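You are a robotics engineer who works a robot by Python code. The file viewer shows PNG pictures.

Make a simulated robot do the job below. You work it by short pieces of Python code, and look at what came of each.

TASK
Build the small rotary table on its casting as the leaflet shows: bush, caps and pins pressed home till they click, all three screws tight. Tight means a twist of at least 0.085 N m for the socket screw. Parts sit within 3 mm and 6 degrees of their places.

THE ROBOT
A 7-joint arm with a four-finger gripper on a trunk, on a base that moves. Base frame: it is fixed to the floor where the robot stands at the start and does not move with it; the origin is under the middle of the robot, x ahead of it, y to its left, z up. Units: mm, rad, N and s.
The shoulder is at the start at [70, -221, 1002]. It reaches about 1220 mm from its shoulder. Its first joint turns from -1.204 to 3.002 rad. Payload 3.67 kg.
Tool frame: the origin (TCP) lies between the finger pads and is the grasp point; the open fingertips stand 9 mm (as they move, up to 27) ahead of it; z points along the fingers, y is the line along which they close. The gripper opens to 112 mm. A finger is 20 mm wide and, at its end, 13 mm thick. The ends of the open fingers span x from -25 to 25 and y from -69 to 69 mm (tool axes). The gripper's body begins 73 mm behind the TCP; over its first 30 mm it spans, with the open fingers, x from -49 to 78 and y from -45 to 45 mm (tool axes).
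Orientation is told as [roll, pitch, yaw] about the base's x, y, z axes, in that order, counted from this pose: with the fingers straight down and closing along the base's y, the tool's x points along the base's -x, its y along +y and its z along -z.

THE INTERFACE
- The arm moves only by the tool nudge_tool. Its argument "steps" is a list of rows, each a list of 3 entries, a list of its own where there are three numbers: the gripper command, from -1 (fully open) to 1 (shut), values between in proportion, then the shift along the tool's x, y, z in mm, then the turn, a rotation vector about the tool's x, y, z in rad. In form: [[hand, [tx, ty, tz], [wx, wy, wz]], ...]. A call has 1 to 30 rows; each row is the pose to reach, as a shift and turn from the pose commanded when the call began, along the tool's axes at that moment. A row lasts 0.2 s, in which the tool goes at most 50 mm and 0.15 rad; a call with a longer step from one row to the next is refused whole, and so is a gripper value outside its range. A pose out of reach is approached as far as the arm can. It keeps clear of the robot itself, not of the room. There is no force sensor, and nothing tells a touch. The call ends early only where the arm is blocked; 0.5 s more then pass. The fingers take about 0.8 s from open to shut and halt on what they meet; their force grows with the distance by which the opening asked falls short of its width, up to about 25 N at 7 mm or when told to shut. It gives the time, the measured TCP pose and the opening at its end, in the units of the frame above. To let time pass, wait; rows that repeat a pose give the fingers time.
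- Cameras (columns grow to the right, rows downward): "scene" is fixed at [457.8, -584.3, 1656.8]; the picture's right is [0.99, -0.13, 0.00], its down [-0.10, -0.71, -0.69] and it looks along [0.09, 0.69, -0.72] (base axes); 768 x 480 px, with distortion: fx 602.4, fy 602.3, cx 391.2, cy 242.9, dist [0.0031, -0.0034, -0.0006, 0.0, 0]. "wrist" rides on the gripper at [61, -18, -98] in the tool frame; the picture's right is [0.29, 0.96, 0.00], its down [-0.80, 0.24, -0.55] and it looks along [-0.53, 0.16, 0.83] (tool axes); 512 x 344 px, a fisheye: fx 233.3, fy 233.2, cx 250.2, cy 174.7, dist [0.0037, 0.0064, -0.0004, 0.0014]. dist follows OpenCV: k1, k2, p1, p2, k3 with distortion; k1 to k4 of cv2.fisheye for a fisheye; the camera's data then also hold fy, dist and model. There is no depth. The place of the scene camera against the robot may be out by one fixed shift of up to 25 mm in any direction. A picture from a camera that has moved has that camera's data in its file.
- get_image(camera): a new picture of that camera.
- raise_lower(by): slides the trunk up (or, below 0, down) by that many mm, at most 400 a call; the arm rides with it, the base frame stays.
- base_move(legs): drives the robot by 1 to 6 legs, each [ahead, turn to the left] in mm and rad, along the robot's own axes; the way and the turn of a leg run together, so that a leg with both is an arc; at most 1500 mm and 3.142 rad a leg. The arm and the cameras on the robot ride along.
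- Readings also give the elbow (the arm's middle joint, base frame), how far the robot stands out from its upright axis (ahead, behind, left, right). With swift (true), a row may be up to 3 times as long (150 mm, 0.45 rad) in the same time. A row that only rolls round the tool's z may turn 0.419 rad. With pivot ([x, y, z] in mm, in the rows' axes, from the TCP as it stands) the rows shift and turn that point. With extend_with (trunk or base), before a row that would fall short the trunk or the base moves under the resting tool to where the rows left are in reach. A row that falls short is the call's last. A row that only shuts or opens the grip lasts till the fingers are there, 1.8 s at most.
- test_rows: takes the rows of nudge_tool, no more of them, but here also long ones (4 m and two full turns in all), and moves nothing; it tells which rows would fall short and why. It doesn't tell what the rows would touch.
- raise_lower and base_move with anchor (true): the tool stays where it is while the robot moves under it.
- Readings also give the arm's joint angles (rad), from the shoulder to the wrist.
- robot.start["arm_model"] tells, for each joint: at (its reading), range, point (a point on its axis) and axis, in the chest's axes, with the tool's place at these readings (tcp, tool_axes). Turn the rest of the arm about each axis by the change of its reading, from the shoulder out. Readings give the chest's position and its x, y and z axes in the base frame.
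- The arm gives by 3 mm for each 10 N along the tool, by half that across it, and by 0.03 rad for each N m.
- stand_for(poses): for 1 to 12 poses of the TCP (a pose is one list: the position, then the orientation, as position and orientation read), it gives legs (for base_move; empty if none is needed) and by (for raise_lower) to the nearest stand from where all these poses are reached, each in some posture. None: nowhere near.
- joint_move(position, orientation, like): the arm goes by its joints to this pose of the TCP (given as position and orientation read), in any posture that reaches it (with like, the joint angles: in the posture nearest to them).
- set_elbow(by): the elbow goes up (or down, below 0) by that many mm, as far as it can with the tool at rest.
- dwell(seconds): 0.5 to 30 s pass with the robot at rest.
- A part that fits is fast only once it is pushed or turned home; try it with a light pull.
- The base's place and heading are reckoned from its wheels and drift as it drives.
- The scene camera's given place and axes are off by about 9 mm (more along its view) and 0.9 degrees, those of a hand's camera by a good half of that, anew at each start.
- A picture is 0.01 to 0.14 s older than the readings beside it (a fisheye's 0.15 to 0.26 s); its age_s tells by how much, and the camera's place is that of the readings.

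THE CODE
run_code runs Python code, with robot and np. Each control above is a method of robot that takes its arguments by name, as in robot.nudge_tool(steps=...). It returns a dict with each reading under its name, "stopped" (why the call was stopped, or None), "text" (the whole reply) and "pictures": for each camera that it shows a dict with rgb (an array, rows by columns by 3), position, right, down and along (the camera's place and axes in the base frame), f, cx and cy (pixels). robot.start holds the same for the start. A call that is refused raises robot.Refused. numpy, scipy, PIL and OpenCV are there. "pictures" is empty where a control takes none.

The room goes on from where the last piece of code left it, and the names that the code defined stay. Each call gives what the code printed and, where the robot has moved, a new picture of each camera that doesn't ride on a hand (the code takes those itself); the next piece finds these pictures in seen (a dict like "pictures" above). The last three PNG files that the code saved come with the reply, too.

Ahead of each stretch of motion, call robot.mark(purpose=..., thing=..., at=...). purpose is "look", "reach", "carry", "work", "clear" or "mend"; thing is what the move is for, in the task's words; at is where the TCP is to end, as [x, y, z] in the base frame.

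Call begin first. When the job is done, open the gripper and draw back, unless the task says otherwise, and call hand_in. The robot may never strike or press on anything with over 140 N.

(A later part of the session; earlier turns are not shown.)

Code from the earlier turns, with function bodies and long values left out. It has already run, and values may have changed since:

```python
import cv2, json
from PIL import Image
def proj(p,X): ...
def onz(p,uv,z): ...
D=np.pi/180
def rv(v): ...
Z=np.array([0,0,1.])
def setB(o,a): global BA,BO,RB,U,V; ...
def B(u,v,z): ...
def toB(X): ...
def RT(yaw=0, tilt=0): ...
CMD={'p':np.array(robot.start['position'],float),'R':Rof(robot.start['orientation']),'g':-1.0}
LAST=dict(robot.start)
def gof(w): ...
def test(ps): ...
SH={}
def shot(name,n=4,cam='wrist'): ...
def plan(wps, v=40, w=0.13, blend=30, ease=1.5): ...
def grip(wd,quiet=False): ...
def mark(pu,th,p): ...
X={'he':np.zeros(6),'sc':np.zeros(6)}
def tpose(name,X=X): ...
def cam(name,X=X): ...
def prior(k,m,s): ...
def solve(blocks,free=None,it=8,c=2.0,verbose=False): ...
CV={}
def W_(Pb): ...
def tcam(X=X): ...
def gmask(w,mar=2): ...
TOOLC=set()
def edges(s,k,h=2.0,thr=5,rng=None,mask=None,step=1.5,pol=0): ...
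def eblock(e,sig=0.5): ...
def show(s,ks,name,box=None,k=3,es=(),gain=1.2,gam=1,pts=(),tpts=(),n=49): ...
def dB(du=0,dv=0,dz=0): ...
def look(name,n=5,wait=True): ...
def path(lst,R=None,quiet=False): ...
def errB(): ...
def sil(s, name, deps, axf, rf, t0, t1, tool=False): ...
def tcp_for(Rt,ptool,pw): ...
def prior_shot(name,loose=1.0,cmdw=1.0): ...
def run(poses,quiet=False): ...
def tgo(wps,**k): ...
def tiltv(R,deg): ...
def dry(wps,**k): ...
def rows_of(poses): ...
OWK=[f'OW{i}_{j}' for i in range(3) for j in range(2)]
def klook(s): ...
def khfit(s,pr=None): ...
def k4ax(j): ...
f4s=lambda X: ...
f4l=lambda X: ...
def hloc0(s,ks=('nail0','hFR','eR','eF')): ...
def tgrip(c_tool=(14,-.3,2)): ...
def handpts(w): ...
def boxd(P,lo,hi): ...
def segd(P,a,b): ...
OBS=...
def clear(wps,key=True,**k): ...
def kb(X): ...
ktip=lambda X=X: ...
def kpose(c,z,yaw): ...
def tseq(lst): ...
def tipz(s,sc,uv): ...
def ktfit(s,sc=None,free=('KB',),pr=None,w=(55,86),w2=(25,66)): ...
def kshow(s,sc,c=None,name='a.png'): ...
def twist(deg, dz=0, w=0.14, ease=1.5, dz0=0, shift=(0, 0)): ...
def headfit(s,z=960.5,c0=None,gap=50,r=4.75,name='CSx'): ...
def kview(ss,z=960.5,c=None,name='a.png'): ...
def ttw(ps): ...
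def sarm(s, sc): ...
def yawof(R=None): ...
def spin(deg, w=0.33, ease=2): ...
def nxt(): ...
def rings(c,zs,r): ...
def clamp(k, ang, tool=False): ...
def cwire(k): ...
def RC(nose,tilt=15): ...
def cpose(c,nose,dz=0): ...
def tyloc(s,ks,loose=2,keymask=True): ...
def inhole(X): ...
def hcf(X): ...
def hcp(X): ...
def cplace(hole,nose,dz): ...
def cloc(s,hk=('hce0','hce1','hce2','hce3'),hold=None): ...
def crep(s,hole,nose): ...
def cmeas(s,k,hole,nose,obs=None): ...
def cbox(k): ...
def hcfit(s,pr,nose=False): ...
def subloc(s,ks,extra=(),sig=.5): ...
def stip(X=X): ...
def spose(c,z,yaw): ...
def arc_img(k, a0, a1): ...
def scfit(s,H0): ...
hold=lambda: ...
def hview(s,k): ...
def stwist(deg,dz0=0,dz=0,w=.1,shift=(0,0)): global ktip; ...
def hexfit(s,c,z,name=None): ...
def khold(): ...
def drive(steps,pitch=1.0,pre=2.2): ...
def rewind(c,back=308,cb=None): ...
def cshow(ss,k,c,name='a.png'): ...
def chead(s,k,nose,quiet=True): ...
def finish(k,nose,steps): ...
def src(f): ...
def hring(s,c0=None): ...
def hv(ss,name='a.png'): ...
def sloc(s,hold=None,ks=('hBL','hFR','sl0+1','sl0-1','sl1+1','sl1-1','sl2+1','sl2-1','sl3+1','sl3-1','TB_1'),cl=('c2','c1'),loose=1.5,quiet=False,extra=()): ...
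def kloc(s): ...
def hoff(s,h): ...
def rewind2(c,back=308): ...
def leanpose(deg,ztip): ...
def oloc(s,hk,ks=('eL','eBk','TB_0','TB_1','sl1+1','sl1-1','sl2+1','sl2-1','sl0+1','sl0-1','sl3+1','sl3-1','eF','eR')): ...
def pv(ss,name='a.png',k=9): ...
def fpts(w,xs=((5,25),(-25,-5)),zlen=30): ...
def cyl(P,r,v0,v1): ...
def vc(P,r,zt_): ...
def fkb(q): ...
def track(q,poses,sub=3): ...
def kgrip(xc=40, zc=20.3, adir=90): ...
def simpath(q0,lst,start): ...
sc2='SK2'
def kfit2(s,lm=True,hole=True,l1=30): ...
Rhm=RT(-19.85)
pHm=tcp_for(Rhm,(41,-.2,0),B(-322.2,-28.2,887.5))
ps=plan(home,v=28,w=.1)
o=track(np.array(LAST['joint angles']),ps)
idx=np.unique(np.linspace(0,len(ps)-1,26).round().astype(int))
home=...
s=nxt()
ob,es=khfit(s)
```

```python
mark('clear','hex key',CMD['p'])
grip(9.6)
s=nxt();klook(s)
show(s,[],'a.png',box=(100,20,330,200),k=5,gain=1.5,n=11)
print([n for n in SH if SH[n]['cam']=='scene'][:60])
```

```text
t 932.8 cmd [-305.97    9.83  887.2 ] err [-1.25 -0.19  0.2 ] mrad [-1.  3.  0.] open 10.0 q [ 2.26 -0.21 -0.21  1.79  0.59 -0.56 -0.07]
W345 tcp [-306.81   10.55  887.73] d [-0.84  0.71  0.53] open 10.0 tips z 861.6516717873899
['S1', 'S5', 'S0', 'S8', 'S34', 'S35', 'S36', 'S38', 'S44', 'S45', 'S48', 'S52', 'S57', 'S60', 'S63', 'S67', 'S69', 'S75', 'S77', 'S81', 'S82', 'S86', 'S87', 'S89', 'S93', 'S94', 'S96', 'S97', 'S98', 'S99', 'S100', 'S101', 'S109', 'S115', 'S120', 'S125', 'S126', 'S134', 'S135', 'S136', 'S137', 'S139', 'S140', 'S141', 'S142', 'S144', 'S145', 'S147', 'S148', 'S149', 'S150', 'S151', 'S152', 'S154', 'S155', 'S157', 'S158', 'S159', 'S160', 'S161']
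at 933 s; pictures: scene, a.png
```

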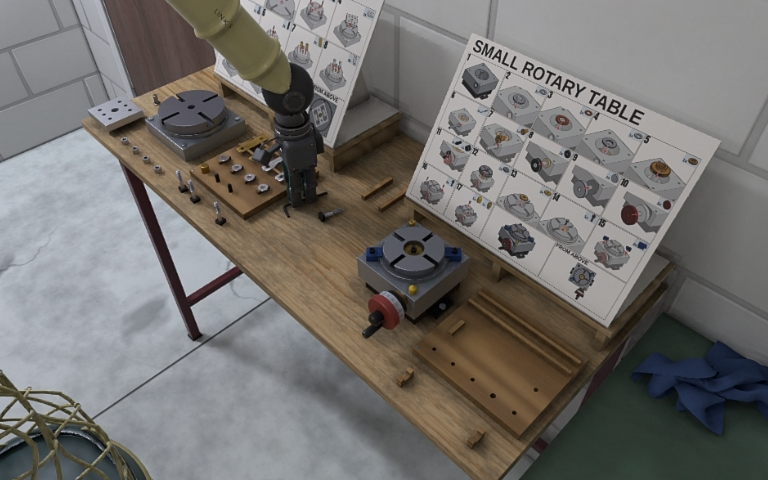

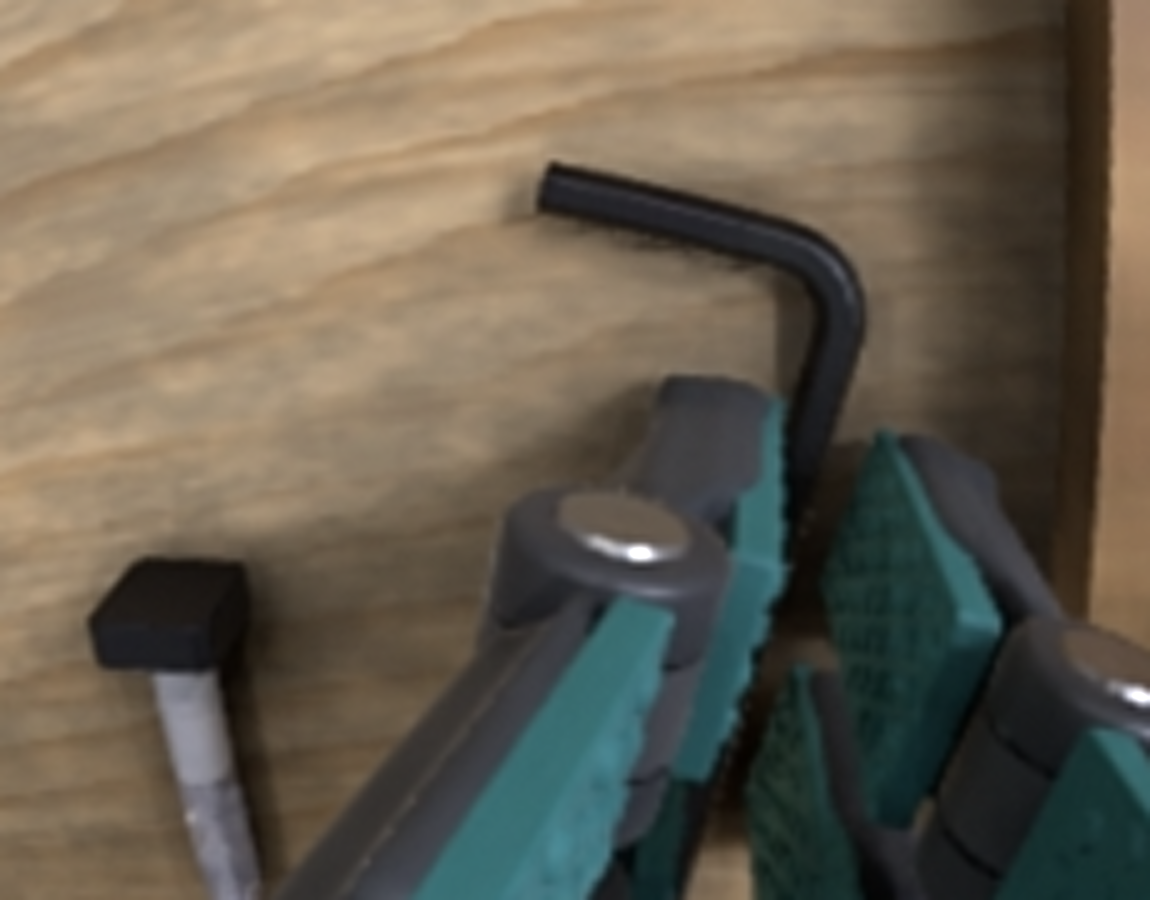

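```python
sb='SB1';shot(sb,6,'scene')
def crop(s,c,r=32,k=6,ks=(),n=13,es=(),gain=1.8):
    uv=proj(cam(s),B(*c))[0].round().astype(int);H_,W2=SH[s]['rgb'].shape[:2];x0=int(np.clip(uv[0]-r,0,W2-2*r));y0=int(np.clip(uv[1]-r,0,H_-2*r))
    a=show(s,list(ks),None,box=(x0,y0,x0+2*r,y0+2*r),k=k,gain=gain,gam=.8,n=n,es=es);cv2.putText(a,f'{s} {x0},{y0}',(2,14),cv2.FONT_HERSHEY_SIMPLEX,.5,(255,255,0),1);return a
r1=[crop(x,(-237,22,866),r=48,k=4) for x in ('W343','W344','W135')]+[crop(sb,(-237,22,866),r=24,k=8)]
r2=[crop(x,(-239.5,-14.5,880),r=48,k=4) for x in ('W126','W127','W133')]+[crop('S126',(-239.5,-14.5,880),r=24,k=8)]
Image.fromarray(np.vstack([np.hstack(r1),np.hstack(r2)])).save('a.png')
print([k for k in X if k[0] not in 'T'][-70:])
```

```text
['CP_1', 'CP_2', 'HW', 'PN', 'PN_0', 'PN_1', 'PNr', 'PN_2', 'CAP', 'PN0', 'Hs', 'H4r', 'BW', 'BW_0', 'BW_1', 'BW_2', 'SC1', 'SC1_0', 'SC1_1', 'SC1_2', 'SC2', 'SC2_0', 'SC2_1', 'SC2_2', 'SC3', 'SC3_0', 'SC3_1', 'SC3_2', 'CS', 'CS_0', 'CS_1', 'CS_2', 'KY', 'KYl', 'OT', 'OW0', 'OW0_0', 'OW0_1', 'OW1', 'OW1_0', 'OW1_1', 'OW2', 'OW2_0', 'OW2_1', 'KH', 'K3', 'PT', 'PT_0', 'PT_1', 'PTz', 'K4', 'KB', 'CSx', 'CSxr', 'KT0', 'PH', 'PH_0', 'CL', 'c1a', 'c2a', 'OL', 'OL_0', 'OL_1', 'OL_2', 'PH0', 'HC', 'hq', 'PF', 'PF_0', 'PF_1']
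at 933 s; pictures: a.png
```

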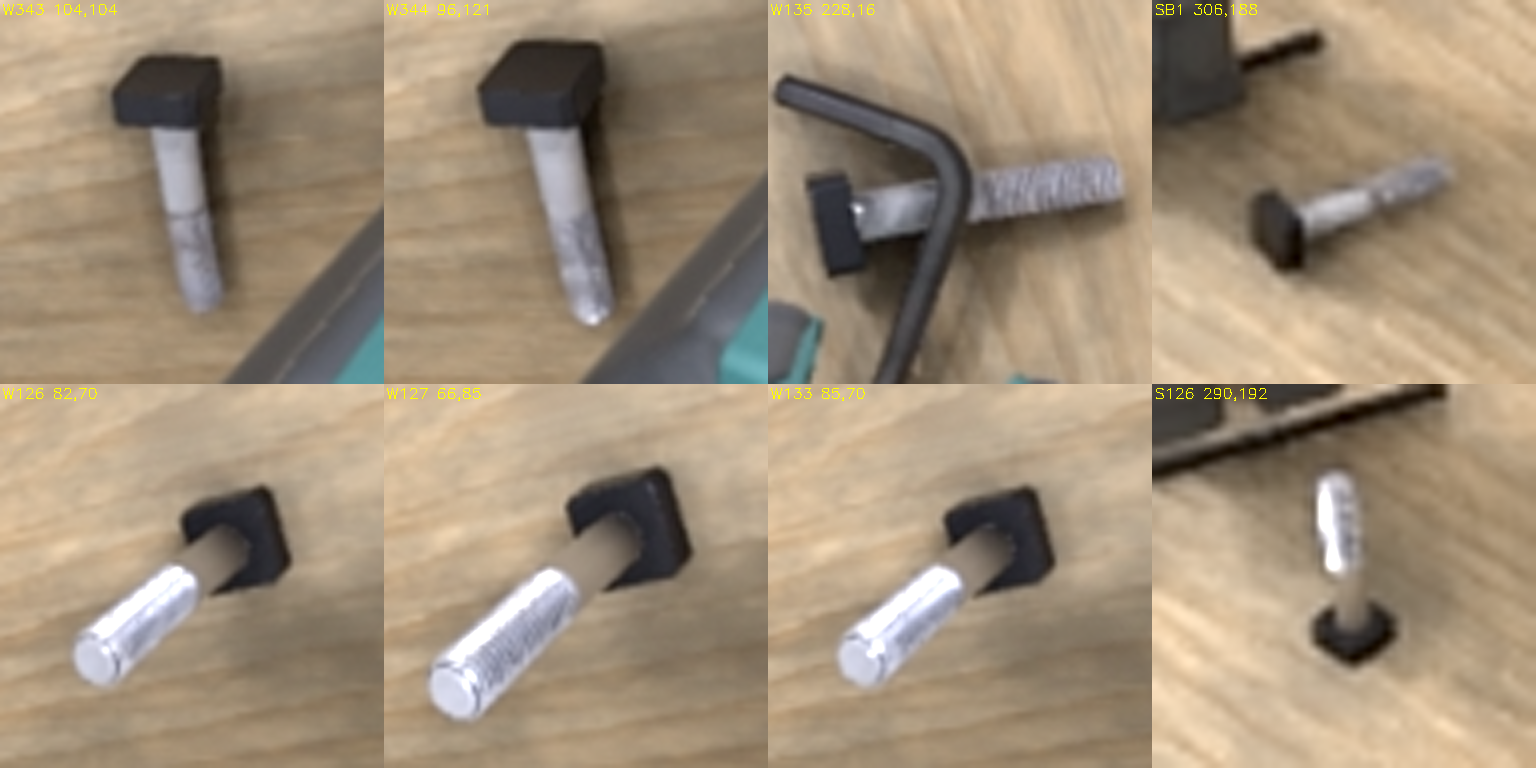

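```python
X['BD']=np.array([16.,16.,6.,51.,4.]);X['BT']=np.array([-241.,-1.,868.,80.,-5.]);X['BS']=np.array([-239.5,-14.5,0.])
def bfr(X,key):
    if key=='BT':
        q=X['BT'];h,p=q[3]*D,q[4]*D;a=np.array([np.cos(h)*np.cos(p),np.sin(h)*np.cos(p),np.sin(p)]);y=np.array([-np.sin(h),np.cos(h),0]);x=np.cross(y,a)
        return W_(q[:3]),RB@np.stack([x,y,a],1)
    if key=='BH':
        q=X['BH'];return q[:3].copy(),RBH@rv(q[3:]/100)
    q=X[key];return W_([q[0],q[1],860.]),RB@rv(np.array([0,0,q[2]*D]))
def bobs(s,key,tool=False,l0=9,l1=None):
    o,R=bfr(X,key);cp=R.T@((tcam() if tool else cam(s))['position']-o);a,b,h,L,r=X['BD'];ob=[]
    vis={('x',1):cp[0]>a/2,('x',-1):cp[0]<-a/2,('y',1):cp[1]>b/2,('y',-1):cp[1]<-b/2,('z',1):cp[2]>h,('z',-1):cp[2]<0}
    for ax in 'xyz':
        oth=[c for c in 'xyz' if c!=ax]
        for s1 in (1,-1):
            for s2 in (1,-1):
                if vis[(oth[0],s1)]!=vis[(oth[1],s2)]:
                    k=f'b{key}{ax}{s1:+d}{s2:+d}'
                    def fn(X,t,ax=ax,oth=oth,s1=s1,s2=s2):
                        a,b,h,L,r=X['BD'];o,R=bfr(X,key);P=np.zeros((len(t),3));hs=np.array([a,b,h])/2
                        P[:,'xyz'.index(ax)]=(t*2-1)*.72;P[:,'xyz'.index(oth[0])]=s1;P[:,'xyz'.index(oth[1])]=s2
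                        return o+(P*hs+[0,0,h/2])@R.T
                    CV[k]=([key,'BD'],fn,False);ob.append((s,k))
                    if tool: TOOLC.add(k)
    ob+=[(s,k) for k in sil(s,'bs'+key,[key,'BD'],lambda X:(bfr(X,key)[0],bfr(X,key)[1][:,2]),lambda X:X['BD'][4],l0,(L-2) if l1 is None else l1,tool)]
    k='btip'+key;an=np.arctan2(cp[1],cp[0])
    def fn(X,t):
        o,R=bfr(X,key);r=X['BD'][4]-.3;return o+np.stack([r*np.cos(t),r*np.sin(t),0*t+X['BD'][3]-.2],1)@R.T
    CV[k]=([key,'BD'],fn,True)
    if tool: TOOLC.add(k)
    ob.append((s,k,(an+np.pi-1.2,an+np.pi+1.2) if cp[2]>L else (an-1.2,an+1.2)))
    return ob
SL=['W343','W344','W135',sb];SS=['W126','W127','W133','S126']
def bshow(SL,key,c,es=(),r=48):
    return np.hstack([crop(x,c,r=r if x[0]=='W' else r//2,k=4 if x[0]=='W' else 8,ks=[o[1] for o in bobs(x,key)],n=7,es=es) for x in SL])
Image.fromarray(np.vstack([bshow(SL,'BT',(-237,22,866)),bshow(SS,'BS',(-239.5,-14.5,880))])).save('a.png')
```

```text
at 933 s; pictures: a.png
```

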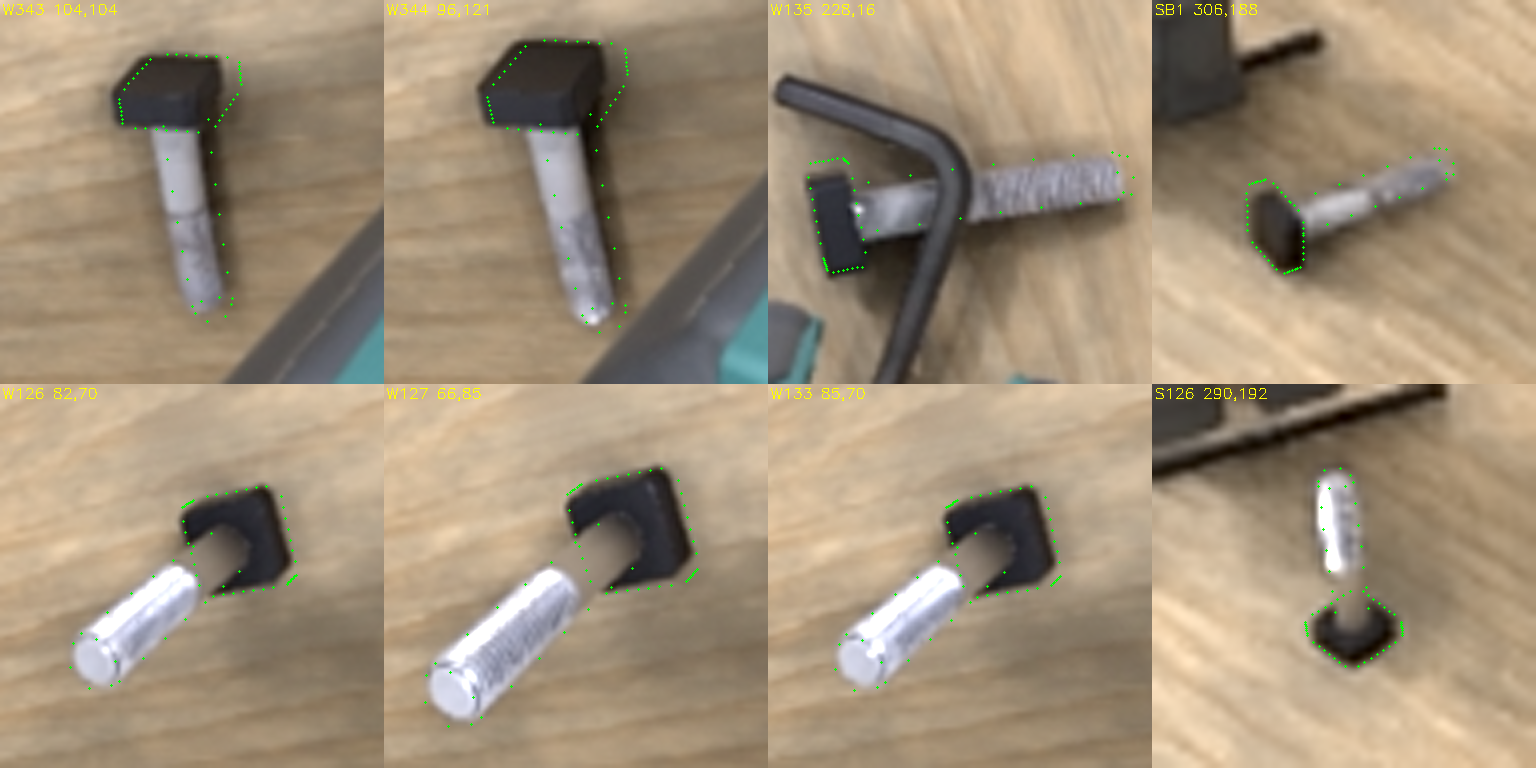

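```python
X['BD'][:]=(15,15,6,50.5,3.9);X['BT'][:]=(-239.6,-1,867.5,80.5,-4.3)
def rest(X):
    a,b,h,L,r=X['BD'];q=X['BT'];p=q[4]*D
    return np.r_[(q[2]+h*np.sin(p)-a/2*np.cos(p)-860)/.3,(q[2]+L*np.sin(p)-r-860)/.3]
for h in (3,1.5,1.2):
    ob=[o for x in SL for o in bobs(x,'BT')]+[o for x in SS for o in bobs(x,'BS')]
    es=[e for e in (edges(o[0],o[1],h,4,rng=o[2] if len(o)>2 else None) for o in ob) if e]
    sd=solve([eblock(e,.5) for e in es]+[(['BT','BD'],rest,False)],free=['BT','BS','BD'],it=6)
print({k:(X[k].round(2),sd[k].round(2)) for k in sd})
o_,R_=bfr(X,'BT');print('tip',toB(o_+R_[:,2]*X['BD'][3]))
Image.fromarray(np.vstack([bshow(SL,'BT',(-237,22,866)),bshow(SS,'BS',(-239.5,-14.5,880))])).save('a.png')
```

```text
{'BT': (array([-238.75,   -2.09,  868.78,   82.36,   -4.44]), array([0.09, 0.07, 0.14, 0.18, 0.32])), 'BD': (array([15.08, 15.17,  6.4 , 49.6 ,  3.72]), array([0.14, 0.09, 0.13, 0.1 , 0.02])), 'BS': (array([-239.21,  -14.53,    3.87]), array([0.07, 0.04, 0.69]))}
tip [-232.18   46.92  864.93]
at 933 s; pictures: a.png
```

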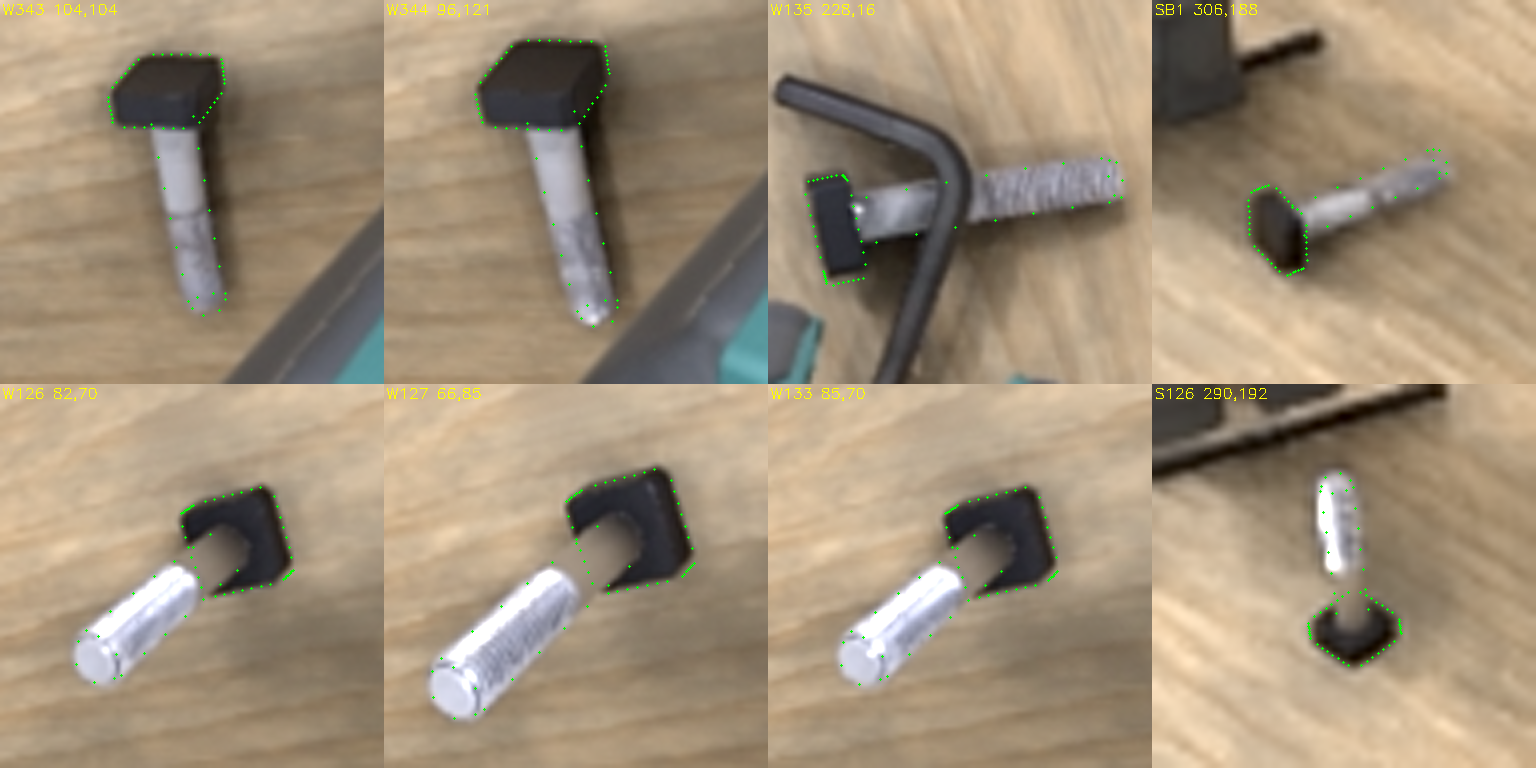

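```python
hd=X['BT'][3];Rb=RT(hd+90);print(RB.T@Rb)
ah=np.array([np.cos(hd*D),np.sin(hd*D)]);XF=-56.5
pB=B(*(X['BT'][:2]-XF*ah),886.8)-Rb@np.array([0,-.2,0]);print(toB(pB))
face_t=np.array([XF,-.2,886.8-867.5]) # head's outer face centre, tool frame
def tippose(f,tilt_end=89.5,yaw_end=None,lift=6):
    yw=hd+(0 if yaw_end is None else (yaw_end-hd)*f)
    R=rv(Z*(yw-90)*D)@tiltv(RT(180),tilt_end*f)
    c0=np.r_[X['BT'][:2],867.5];c1=np.r_[X['BS'][:2],860.6];an=tilt_end*f*D
    c=c0+(c1-c0)*f;c[2]=860+7.3*np.cos(an-4.4*D)+lift
    return B(*c)-R@face_t,R
tips=[tippose(f,yaw_end=90) for f in np.linspace(0,1,7)]
q=np.array(LAST['joint angles']);st=(CMD['p'].copy(),CMD['R'].copy())
for nm,ys in (('plus',(30,100,hd+90)),('minus',(-65,-125,hd+90))):
    pre=[(dB(0,0,40),CMD['R']),(B(-285,20,950),RT(ys[0])),(B(-255,40,945),RT(ys[1])),(pB+Z*25,Rb),(pB,Rb)]
    print(nm);simpath(q,pre+tips,st);print(robot.test_rows(steps=rows_of([(p,R,1) for p,R in pre+tips]))['text'])
```

```text
[[ 0.13  0.99  0.  ]
 [ 0.99 -0.13  0.  ]
 [ 0.    0.   -1.  ]]
[-231.04   53.88  886.8 ]
plus
[-306.   10.  927.] [ 2.32 -0.22 -0.23  1.81  0.57 -0.61 -0.05] 0.0 elbow [-405. -275. 1524.]
[-285.   20.  950.] [ 2.37 -0.06 -0.12  1.79  0.23 -0.6  -0.68] 0.0 elbow [-323. -276. 1549.]
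[-255.   40.  945.] [ 2.35  0.19  0.05  1.74 -0.29 -0.63 -1.54] 0.0 elbow [-201. -265. 1535.]
[-231.   54.  912.] [ 2.25  0.43  0.25  1.69 -0.75 -0.73 -2.5 ] 0.0 elbow [ -89. -254. 1475.]
[-231.   54.  887.] [ 2.22  0.43  0.25  1.68 -0.75 -0.69 -2.5 ] 0.0 elbow [ -93. -244. 1461.]
[-231.   54.  893.] [ 2.23  0.43  0.25  1.68 -0.75 -0.7  -2.5 ] 0.0 elbow [ -92. -246. 1464.]
[-233.   45.  906.] [ 2.33  0.28  0.07  1.86 -0.92 -0.31 -2.28] 0.0 elbow [-158. -264. 1522.]
[-235.   33.  917.] [ 2.33 -0.18 -0.27  2.03 -0.86  0.3  -2.06] 0.0 elbow [-380. -271. 1529.]
[-237.   18.  925.] [ 2.25 -0.38 -0.41  2.16 -0.44  0.69 -2.29] 0.0 elbow [-479. -275. 1481.]
[-238.    1.  929.] [ 2.19 -0.38 -0.38  2.25 -0.12  1.03 -2.53] 0.0 elbow [-481. -259. 1456.]
[-239.  -16.  928.] [ 2.07 -0.38 -0.38  2.29  0.08  1.4  -2.6 ] 0.0 elbow [-483. -232. 1405.]
[-239.  -33.  923.] [ 1.92 -0.37 -0.38  2.26  0.26  1.74 -2.59] 0.0 elbow [-481. -206. 1338.]
every row is in reach
minus
[-306.   10.  927.] [ 2.32 -0.22 -0.23  1.81  0.57 -0.61 -0.05] 0.0 elbow [-405. -275. 1524.]
[-285.   20.  950.] [ 2.3  -0.32 -0.38  1.79  0.77 -0.74  0.56] 0.0 elbow [-450. -282. 1509.]
[-255.   40.  945.] [ 2.21 -0.38 -0.54  1.74  0.93 -0.85  1.48] 0.0 elbow [-476. -264. 1468.]
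[-231.   54.  912.] [ 2.11 -0.38 -0.62  1.69  1.02 -0.87  2.5 ] 0.0 elbow [-475. -240. 1427.]
[-231.   54.  887.] [ 2.07 -0.38 -0.62  1.68  1.05 -0.85  2.48] 0.0 elbow [-474. -231. 1411.]
[-231.   54.  893.] [ 2.08 -0.38 -0.62  1.68  1.04 -0.86  2.49] 0.0 elbow [-474. -233. 1415.]
[-233.   45.  906.] [ 2.2  -0.36 -0.5   1.86  1.35 -0.56  2.15] 0.0 elbow [-469. -258. 1464.]
[-235.   33.  917.] [ 2.26 -0.36 -0.43  2.03  2.1  -0.47  1.41] 0.0 elbow [-465. -274. 1490.]
[-237.   18.  925.] [ 2.25 -0.38 -0.41  2.16  2.71 -0.69  0.85] 0.0 elbow [-479. -275. 1481.]
[-238.    1.  929.] [ 2.17 -0.38 -0.41  2.25  2.84 -1.04  0.66] 0.168 elbow [-480. -255. 1450.]
[-239.  -16.  928.] [ 1.93  0.97  0.59  2.29  2.84 -1.3  -0.97] 0.142 elbow [ 125. -327. 1282.]
[-239.  -33.  923.] [ 1.84  0.91  0.51  2.26  2.64 -1.54 -0.83] 0.0 elbow [ 104. -300. 1260.]
every row is in reach
at 933 s; pictures: scene
```

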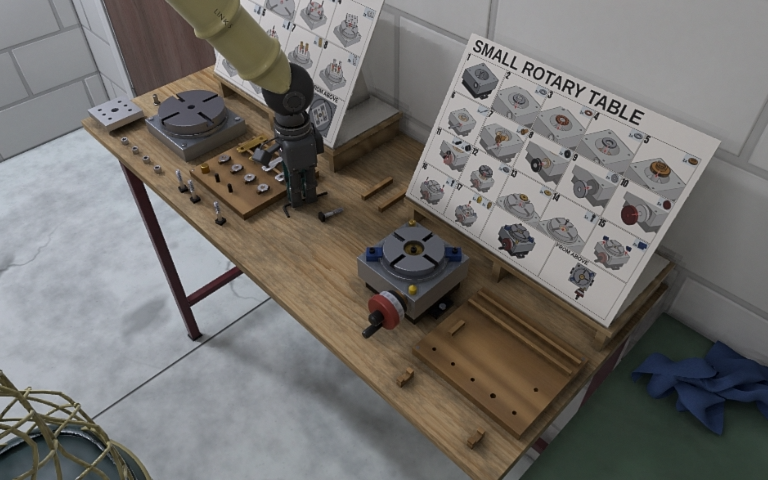

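```python
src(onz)
c=cam(sb)
def backp(c,uv,z):
    from scipy.optimize import least_squares
    r=least_squares(lambda p:proj(c,B(p[0],p[1],z))[0]-np.array(uv,float),[-200,50]);return r.x.round()
for nm,uv,z in (('right leaflet lower left',(404,197),918),('left leaflet lower right',(333,148),918),('rail1 near',(362,196),868),('rail1 far',(392,178),868),('rail2 near',(380,208),868),('rail2 far',(406,191),868),('bench back',(410,137),860)):
    print(nm,backp(c,uv,z))
t,R=tpose('W345')
P=np.array([t+R@np.array([x,y,z]) for x in (-49,78) for y in (-45,45) for z in np.arange(-73,-165,-10)])
t2,R2=tpose('W339');P2=np.array([t2+R2@np.array([x,y,z]) for x in (-49,78) for y in (-45,45) for z in np.arange(-73,-165,-10)])
a=show(sb,[P],None,box=(235,40,355,220),k=5,gain=1.8);b=show(sc2,[P2],None,box=(280,300,470,480),k=5,gain=1.8)
Image.fromarray(np.hstack([a,b])).save('a.png')
```

```text
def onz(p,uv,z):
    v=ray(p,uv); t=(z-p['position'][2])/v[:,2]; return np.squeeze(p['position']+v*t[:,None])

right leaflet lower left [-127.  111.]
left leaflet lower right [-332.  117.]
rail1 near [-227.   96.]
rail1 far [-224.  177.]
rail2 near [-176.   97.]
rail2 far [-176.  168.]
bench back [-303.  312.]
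at 933 s; pictures: a.png
```

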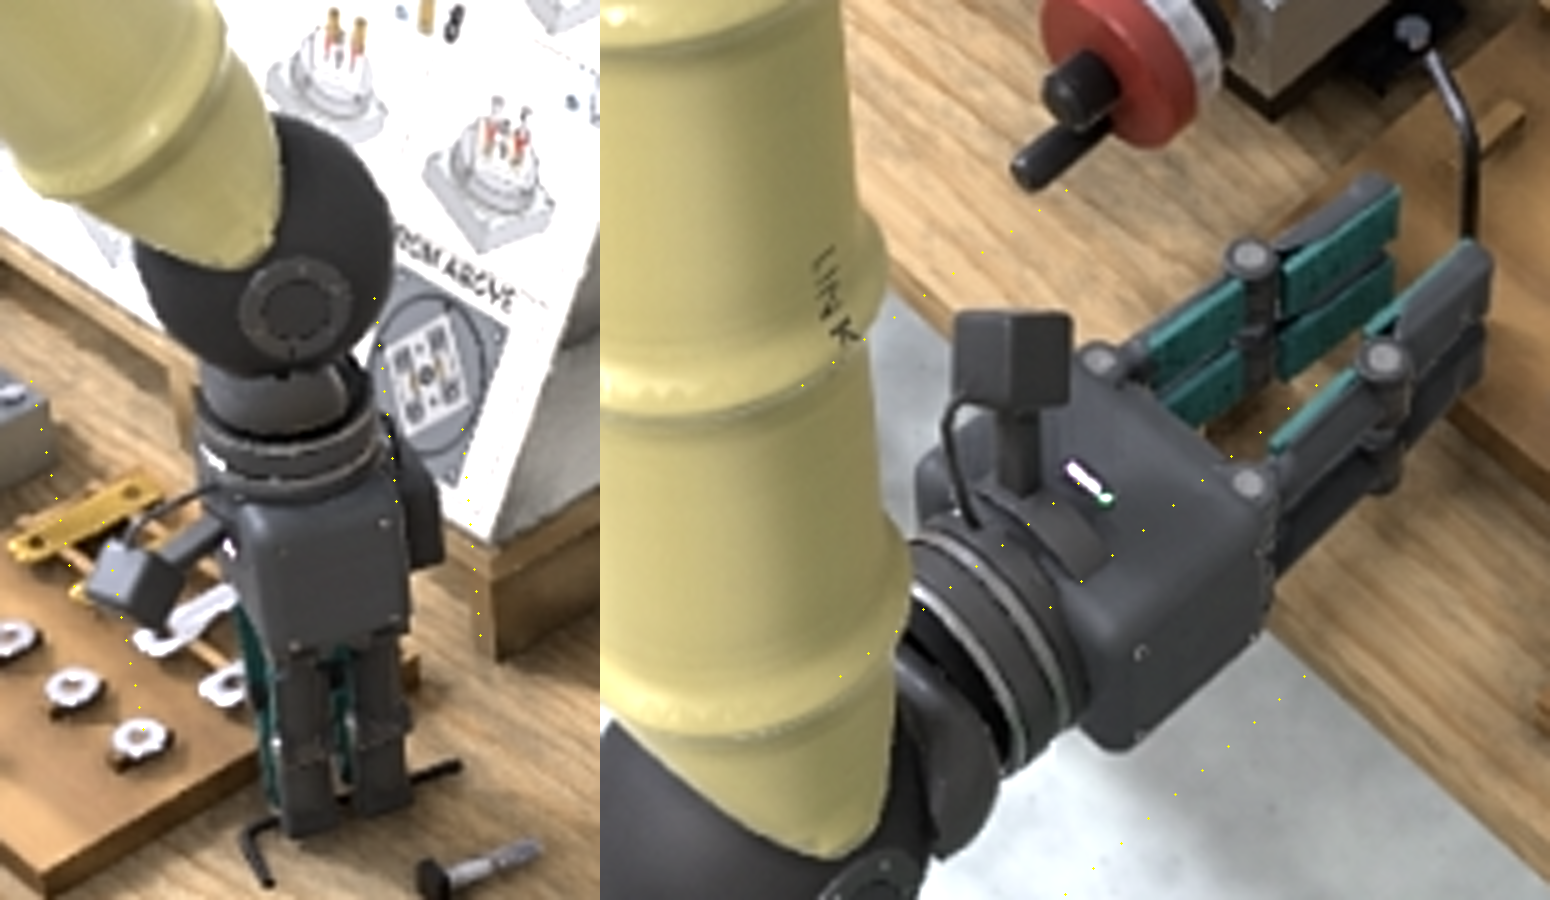

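```python
mark('clear','hex key',dB(0,0,35))
wp=[(dB(0,0,36),None,None,14),(B(-285,22,945),RT(35),18),(B(-255,42,940),RT(108)),(pB+Z*20+RB@np.array([.8,-.6,0]),Rb,None,14)]
print(dry(wp,w=.148))
mark('mend','fallen T-bolt',pB);tgo(wp,w=.148,blend=14)
s=nxt();look(s)
ob=bobs(s,'BT');show(s,[o[1] for o in ob]+OWK+['ot'],'a.png',k=2,gain=1.5,n=9)
```

```text
(27, 'every row is in reach')
t 939.2 cmd [-230.24   53.28  906.8 ] err [-2.49  1.34 -1.1 ] mrad [-5.  2. -4.] open 17.9 q [ 2.24  0.44  0.27  1.68 -0.76 -0.73 -2.49]
at 940 s; pictures: scene, a.png
```

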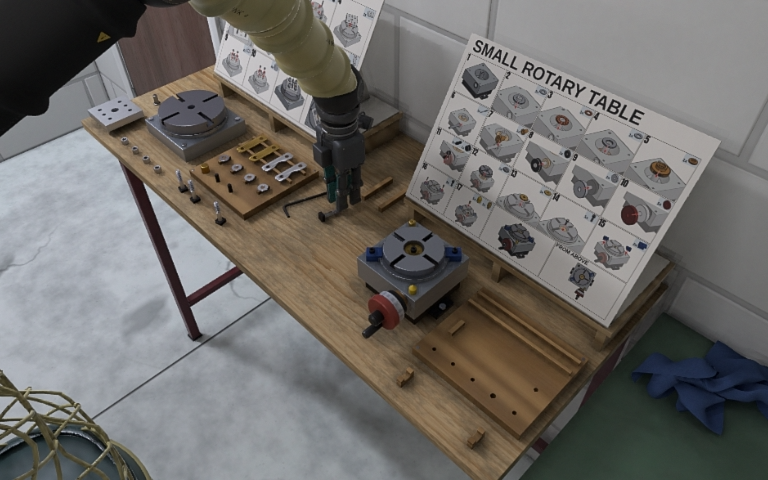

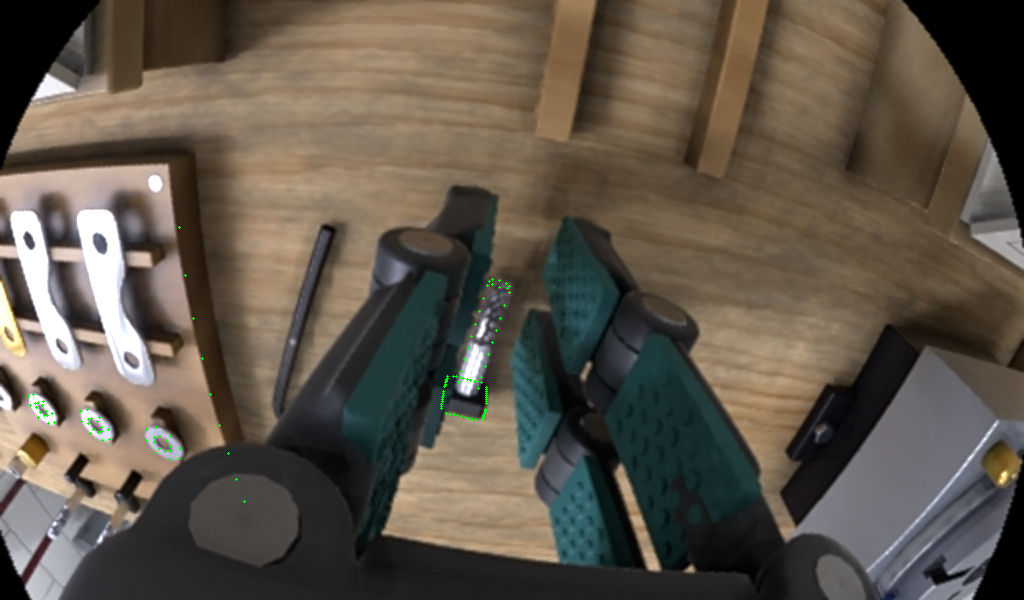

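```python
def bloc(s):
    SH[s]['prior']=prior_shot(s,loose=1.5);SH[s]['hmask']=gmask(SH[s]['open'],0);B0=X['BT'].copy()
    for h in (2.5,1.5,1.2):
        ob=bobs(s,'BT')+[(s,k) for k in OWK];es=[e for e in (edges(o[0],o[1],h,4,rng=o[2] if len(o)>2 else None) for o in ob) if e]
        sd=solve([eblock(e,.5) for e in es]+[SH[s]['prior'],prior('BT',B0,[.4,.4,.2,.6,.3])],free=['BT','T'+s],it=6)
    t,R=tpose(s);o,Rb_=bfr(X,'BT');print(s,'tcp',toB(t),'d',X['T'+s][:3]@RB,X['T'+s][3:]@RB,'sd',sd['T'+s][:3],'BT',X['BT']);print('face in tool',R.T@(o-t),'tip',R.T@(o+Rb_[:,2]*X['BD'][3]-t),'read z',LAST['position'][2]);return es,R.T@(o-t),R.T@(o+Rb_[:,2]*X['BD'][3]-t)
es,f_,t_=bloc(s)
sh=CMD['R']@np.array([f_[0]-XF,(f_[1]*.2+t_[1]*.8)+.2,0]);dz=887.0-toB(tpose(s)[0])[2];print(sh@RB,dz)
mark('mend','fallen T-bolt',CMD['p']+sh+Z*dz)
tgo([(CMD['p']+sh+Z*(dz+6),None,14,10),(CMD['p']+sh+Z*dz,None,None,3.5)],blend=1)
s=nxt();look(s);es,f_,t_=bloc(s)
show(s,[o[1] for o in bobs(s,'BT')],'a.png',box=(190,90,310,250),k=6,gain=1.6,n=9,es=es)
```

```text
W346 tcp [-231.3    53.82  906.5 ] d [-1.06  0.54 -0.3 ] [-3.16  3.38 -4.  ] sd [0.37 0.28 0.36] BT [-238.83   -2.02  868.75   81.33   -4.39]
face in tool [-56.22   0.3   37.95] tip [-6.76  1.   41.57] read z 905.7
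[1.09 0.14 0.  ] -19.498984331418683
t 940.9 cmd [-229.15   53.42  887.3 ] err [-2.31  1.85  0.3 ] mrad [-4.  5.  5.] open 14.3 q [ 2.21  0.44  0.26  1.67 -0.77 -0.71 -2.5 ]
W347 tcp [-230.46   54.33  887.55] d [-1.31  0.91  0.25] [-3.46  3.54  5.01] sd [0.41 0.29 0.34] BT [-238.74   -1.99  868.73   80.82   -4.37]
face in tool [-56.84  -0.94  19.05] tip [-7.4   0.65 22.62] read z 887.6
at 941 s; pictures: scene, a.png
```

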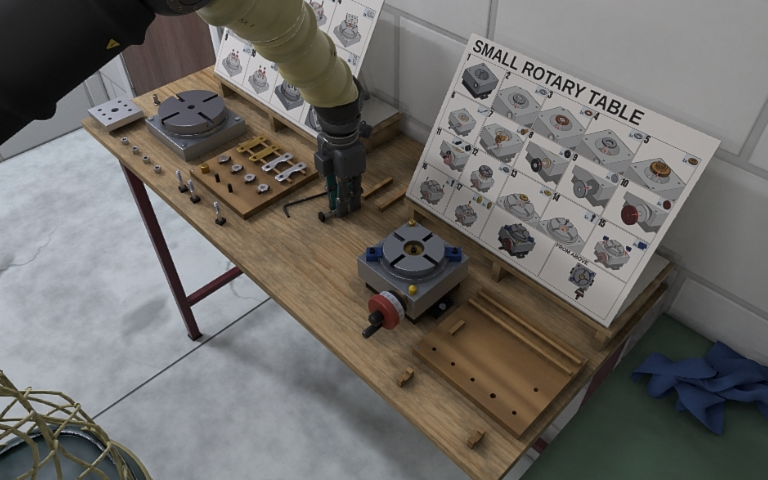

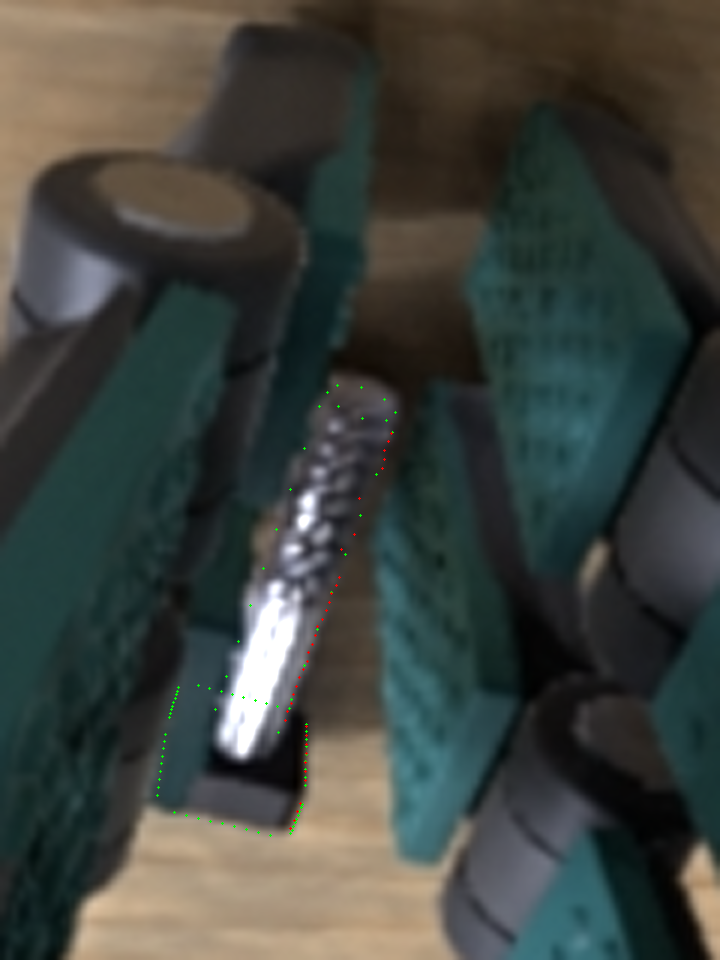

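```python
mark('mend','fallen T-bolt',dB(0,0,-1.2))
pg=dB(.3,0,-1.2);run([(dB(.2,0,-.7),CMD['R'],gof(10.5)),(pg,CMD['R'],gof(10.5))],quiet=True);grip(0)
s0=nxt();look(s0,wait=False);print(LAST['opening'],LAST['position'][2])
mark('mend','fallen T-bolt',dB(0,0,7))
path([(0,0,2),(0,0,5),(0,0,7)])
s=nxt();look(s)
sb2='SB2';shot(sb2,6,'scene')
a=[show(x,[],None,box=(200,100,300,250),k=5,gain=1.6) for x in (s0,s)];uv=proj(cam(sb2),B(-237,22,870))[0].round().astype(int)
b=show(sb2,[],None,box=(uv[0]-25,uv[1]-30,uv[0]+25,uv[1]+20),k=15,gain=1.8)
Image.fromarray(np.hstack(a+[b])).save('a.png')
```

```text
t 942.7 cmd [-228.85   53.42  886.1 ] err [-0.64  0.31  0.3 ] mrad [-4.  3.  5.] open 7.8 q [ 2.21  0.44  0.26  1.67 -0.77 -0.71 -2.49]
7.8 886.4
t 943.6 cmd [-228.85   53.42  893.1 ] err [-2.2   1.41 -0.7 ] mrad [-4.  3.  5.] open 7.8 q [ 2.22  0.44  0.26  1.68 -0.77 -0.72 -2.5 ]
at 944 s; pictures: scene, a.png
```

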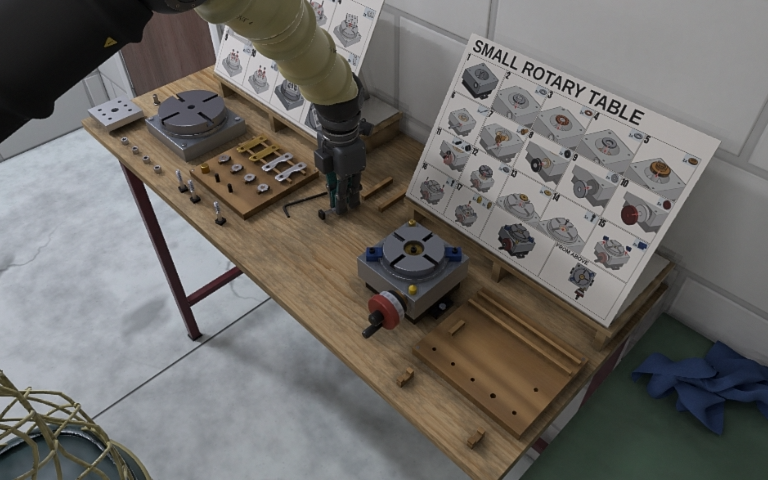

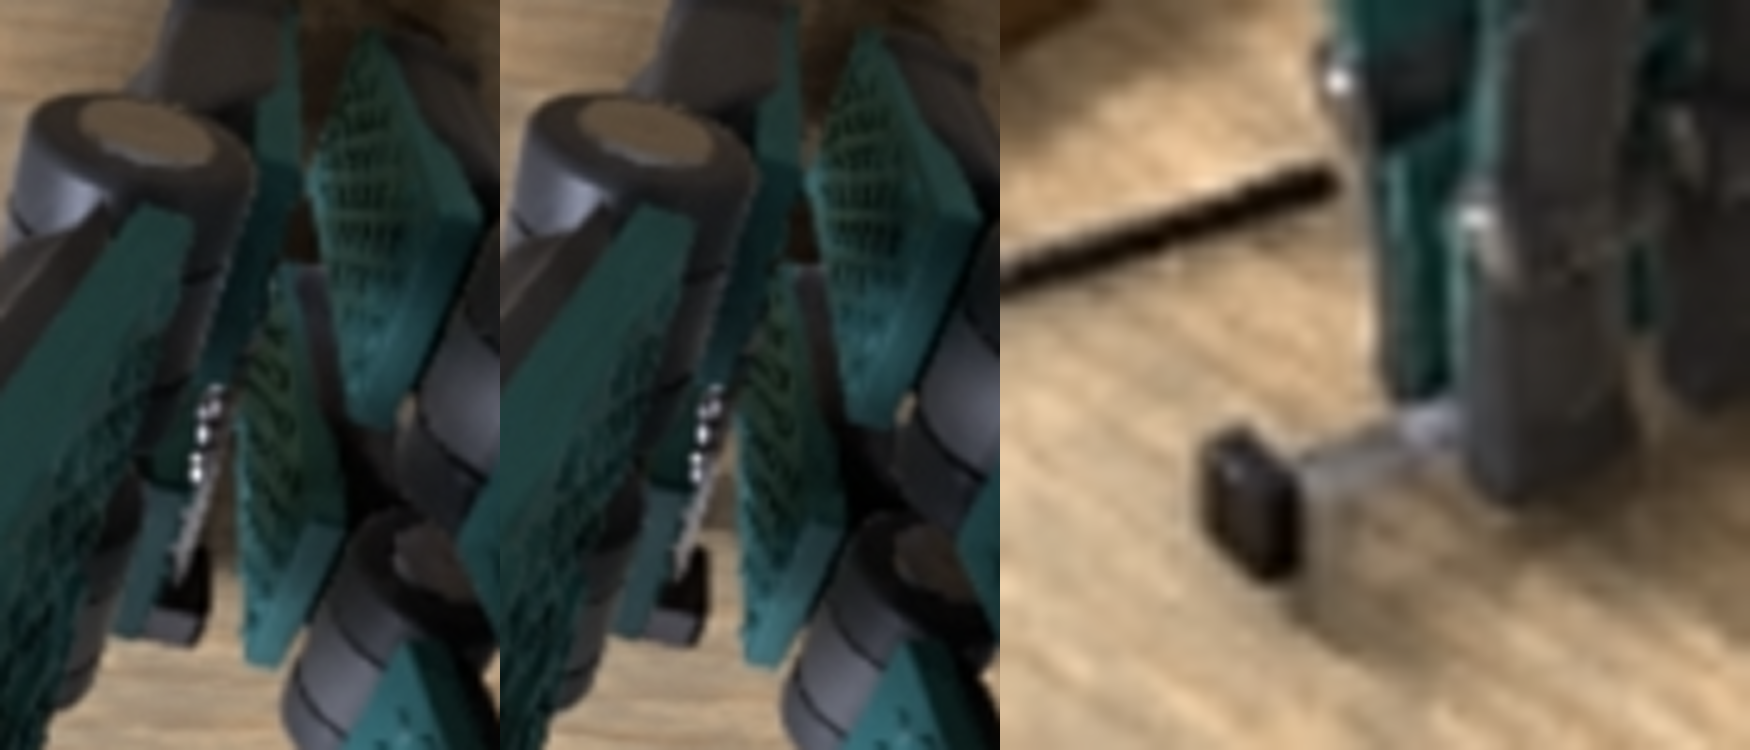

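```python
face_t=np.array([-56.8,-.2,19.0]);c0=toB(CMD['p']+CMD['R']@face_t);print(c0)
c1=np.array([X['BS'][0]+1.0,X['BS'][1]-.6,868.5])
def tp2(f):
    yw=hd+(91-hd)*f;R=rv(Z*(yw-90)*D)@tiltv(RT(180),89.5*f);c=c0+(c1-c0)*f;c[2]+=3.0*np.sin(np.pi*f)
    return B(*c)-R@face_t,R,CMD['g']
N=22;e=3.0;Tt=N-e;fs=[(t*t/(2*e) if t<e else (Tt-(N-t)**2/(2*e) if t>Tt else t-e/2))/Tt for t in range(1,N+1)]
ps=[tp2(f) for f in fs]
print(test([p[:2] for p in ps]+[(ps[-1][0]-Z*9,ps[-1][1]),(ps[-1][0]-Z*8-V*45,ps[-1][1])]))
print('lowest hand point',[round(min(toB(p+R@q)[2] for q in handpts(7.8)),1) for p,R,g in ps[::3]+ps[-1:]])
o=track(np.array(LAST['joint angles']),ps)
for (qq,e_),pp in list(zip(o,ps))[::2]: print(toB(pp[0]).round(),np.round(qq,2),round(e_,3),np.round(toB(fkb(qq)[2][3])))
```

```text
[-236.6    -2.85  874.1 ]
every row is in reach
lowest hand point [np.float64(867.7), np.float64(874.3), np.float64(882.6), np.float64(889.8), np.float64(895.3), np.float64(898.9), np.float64(889.5), np.float64(877.1), np.float64(877.1)]
[-229.   53.  894.] [ 2.23  0.44  0.25  1.69 -0.78 -0.69 -2.48] 0.0 [ -88. -249. 1465.]
[-230.   50.  900.] [ 2.28  0.39  0.19  1.77 -0.85 -0.54 -2.4 ] 0.0 [-105. -258. 1490.]
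[-232.   44.  909.] [ 2.35  0.26  0.05  1.88 -0.96 -0.27 -2.23] 0.0 [-166. -267. 1528.]
[-233.   36.  917.] [ 2.35 -0.04 -0.18  1.99 -0.97  0.13 -2.05] 0.0 [-313. -270. 1543.]
[-234.   28.  923.] [ 2.29 -0.31 -0.37  2.08 -0.73  0.48 -2.09] 0.0 [-442. -276. 1506.]
[-236.   18.  928.] [ 2.25 -0.38 -0.41  2.16 -0.45  0.7  -2.28] 0.0 [-478. -276. 1483.]
[-237.    8.  931.] [ 2.22 -0.38 -0.4   2.22 -0.24  0.9  -2.46] 0.0 [-480. -267. 1469.]
[-237.   -3.  932.] [ 2.16 -0.38 -0.39  2.27 -0.08  1.13 -2.55] 0.0 [-481. -253. 1445.]
[-238.  -14.  931.] [ 2.08 -0.38 -0.39  2.29  0.04  1.37 -2.59] 0.0 [-482. -235. 1412.]
[-238.  -26.  928.] [ 1.99 -0.38 -0.39  2.28  0.15  1.59 -2.6 ] 0.0 [-482. -217. 1371.]
[-238.  -33.  926.] [ 1.93 -0.37 -0.39  2.27  0.23  1.73 -2.59] 0.0 [-481. -207. 1342.]
at 944 s; pictures: scene
```

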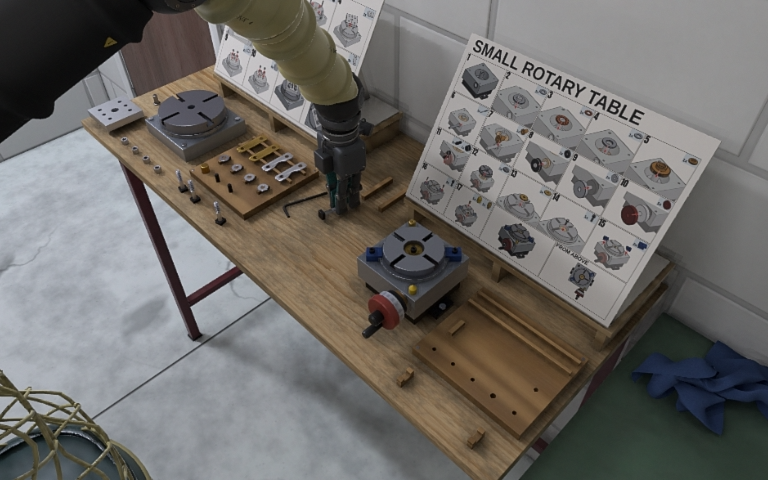

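```python
def tp2(f):
    yw=hd+(91-hd)*f;R=rv(Z*(yw-90)*D)@tiltv(RT(180),89.5*f);c=c0+(c1-c0)*f;c[2]+=6.0*np.sin(np.pi*f)
    return B(*c)-R@face_t,R,CMD['g']
N=25;e=3.0;Tt=N-e;fs=[(t*t/(2*e) if t<e else (Tt-(N-t)**2/(2*e) if t>Tt else t-e/2))/Tt for t in range(1,N+1)]
ps=[tp2(f) for f in fs]
mark('mend','fallen T-bolt',ps[-1][0]-Z*8);ttw(ps)
s=nxt();look(s);sb3='SB3';shot(sb3,6,'scene')
a=show(s,OWK+['ot'],None,k=2,gain=1.5,n=11);uv=proj(cam(sb3),B(-239,-14,890))[0].round().astype(int)
b=show(sb3,[],None,box=(uv[0]-30,uv[1]-30,uv[0]+30,uv[1]+30),k=10,gain=1.8)
Image.fromarray(np.hstack([a,b])).save('a.png')
```

```text
t 949.3 cmd [-237.69  -33.63  925.46] err [-0.12  1.99 -1.16] mrad [-5.  2.  3.] open 7.6 q [ 1.97 -0.25 -0.3   2.26  0.15  1.77 -2.73]
at 950 s; pictures: scene, a.png
```

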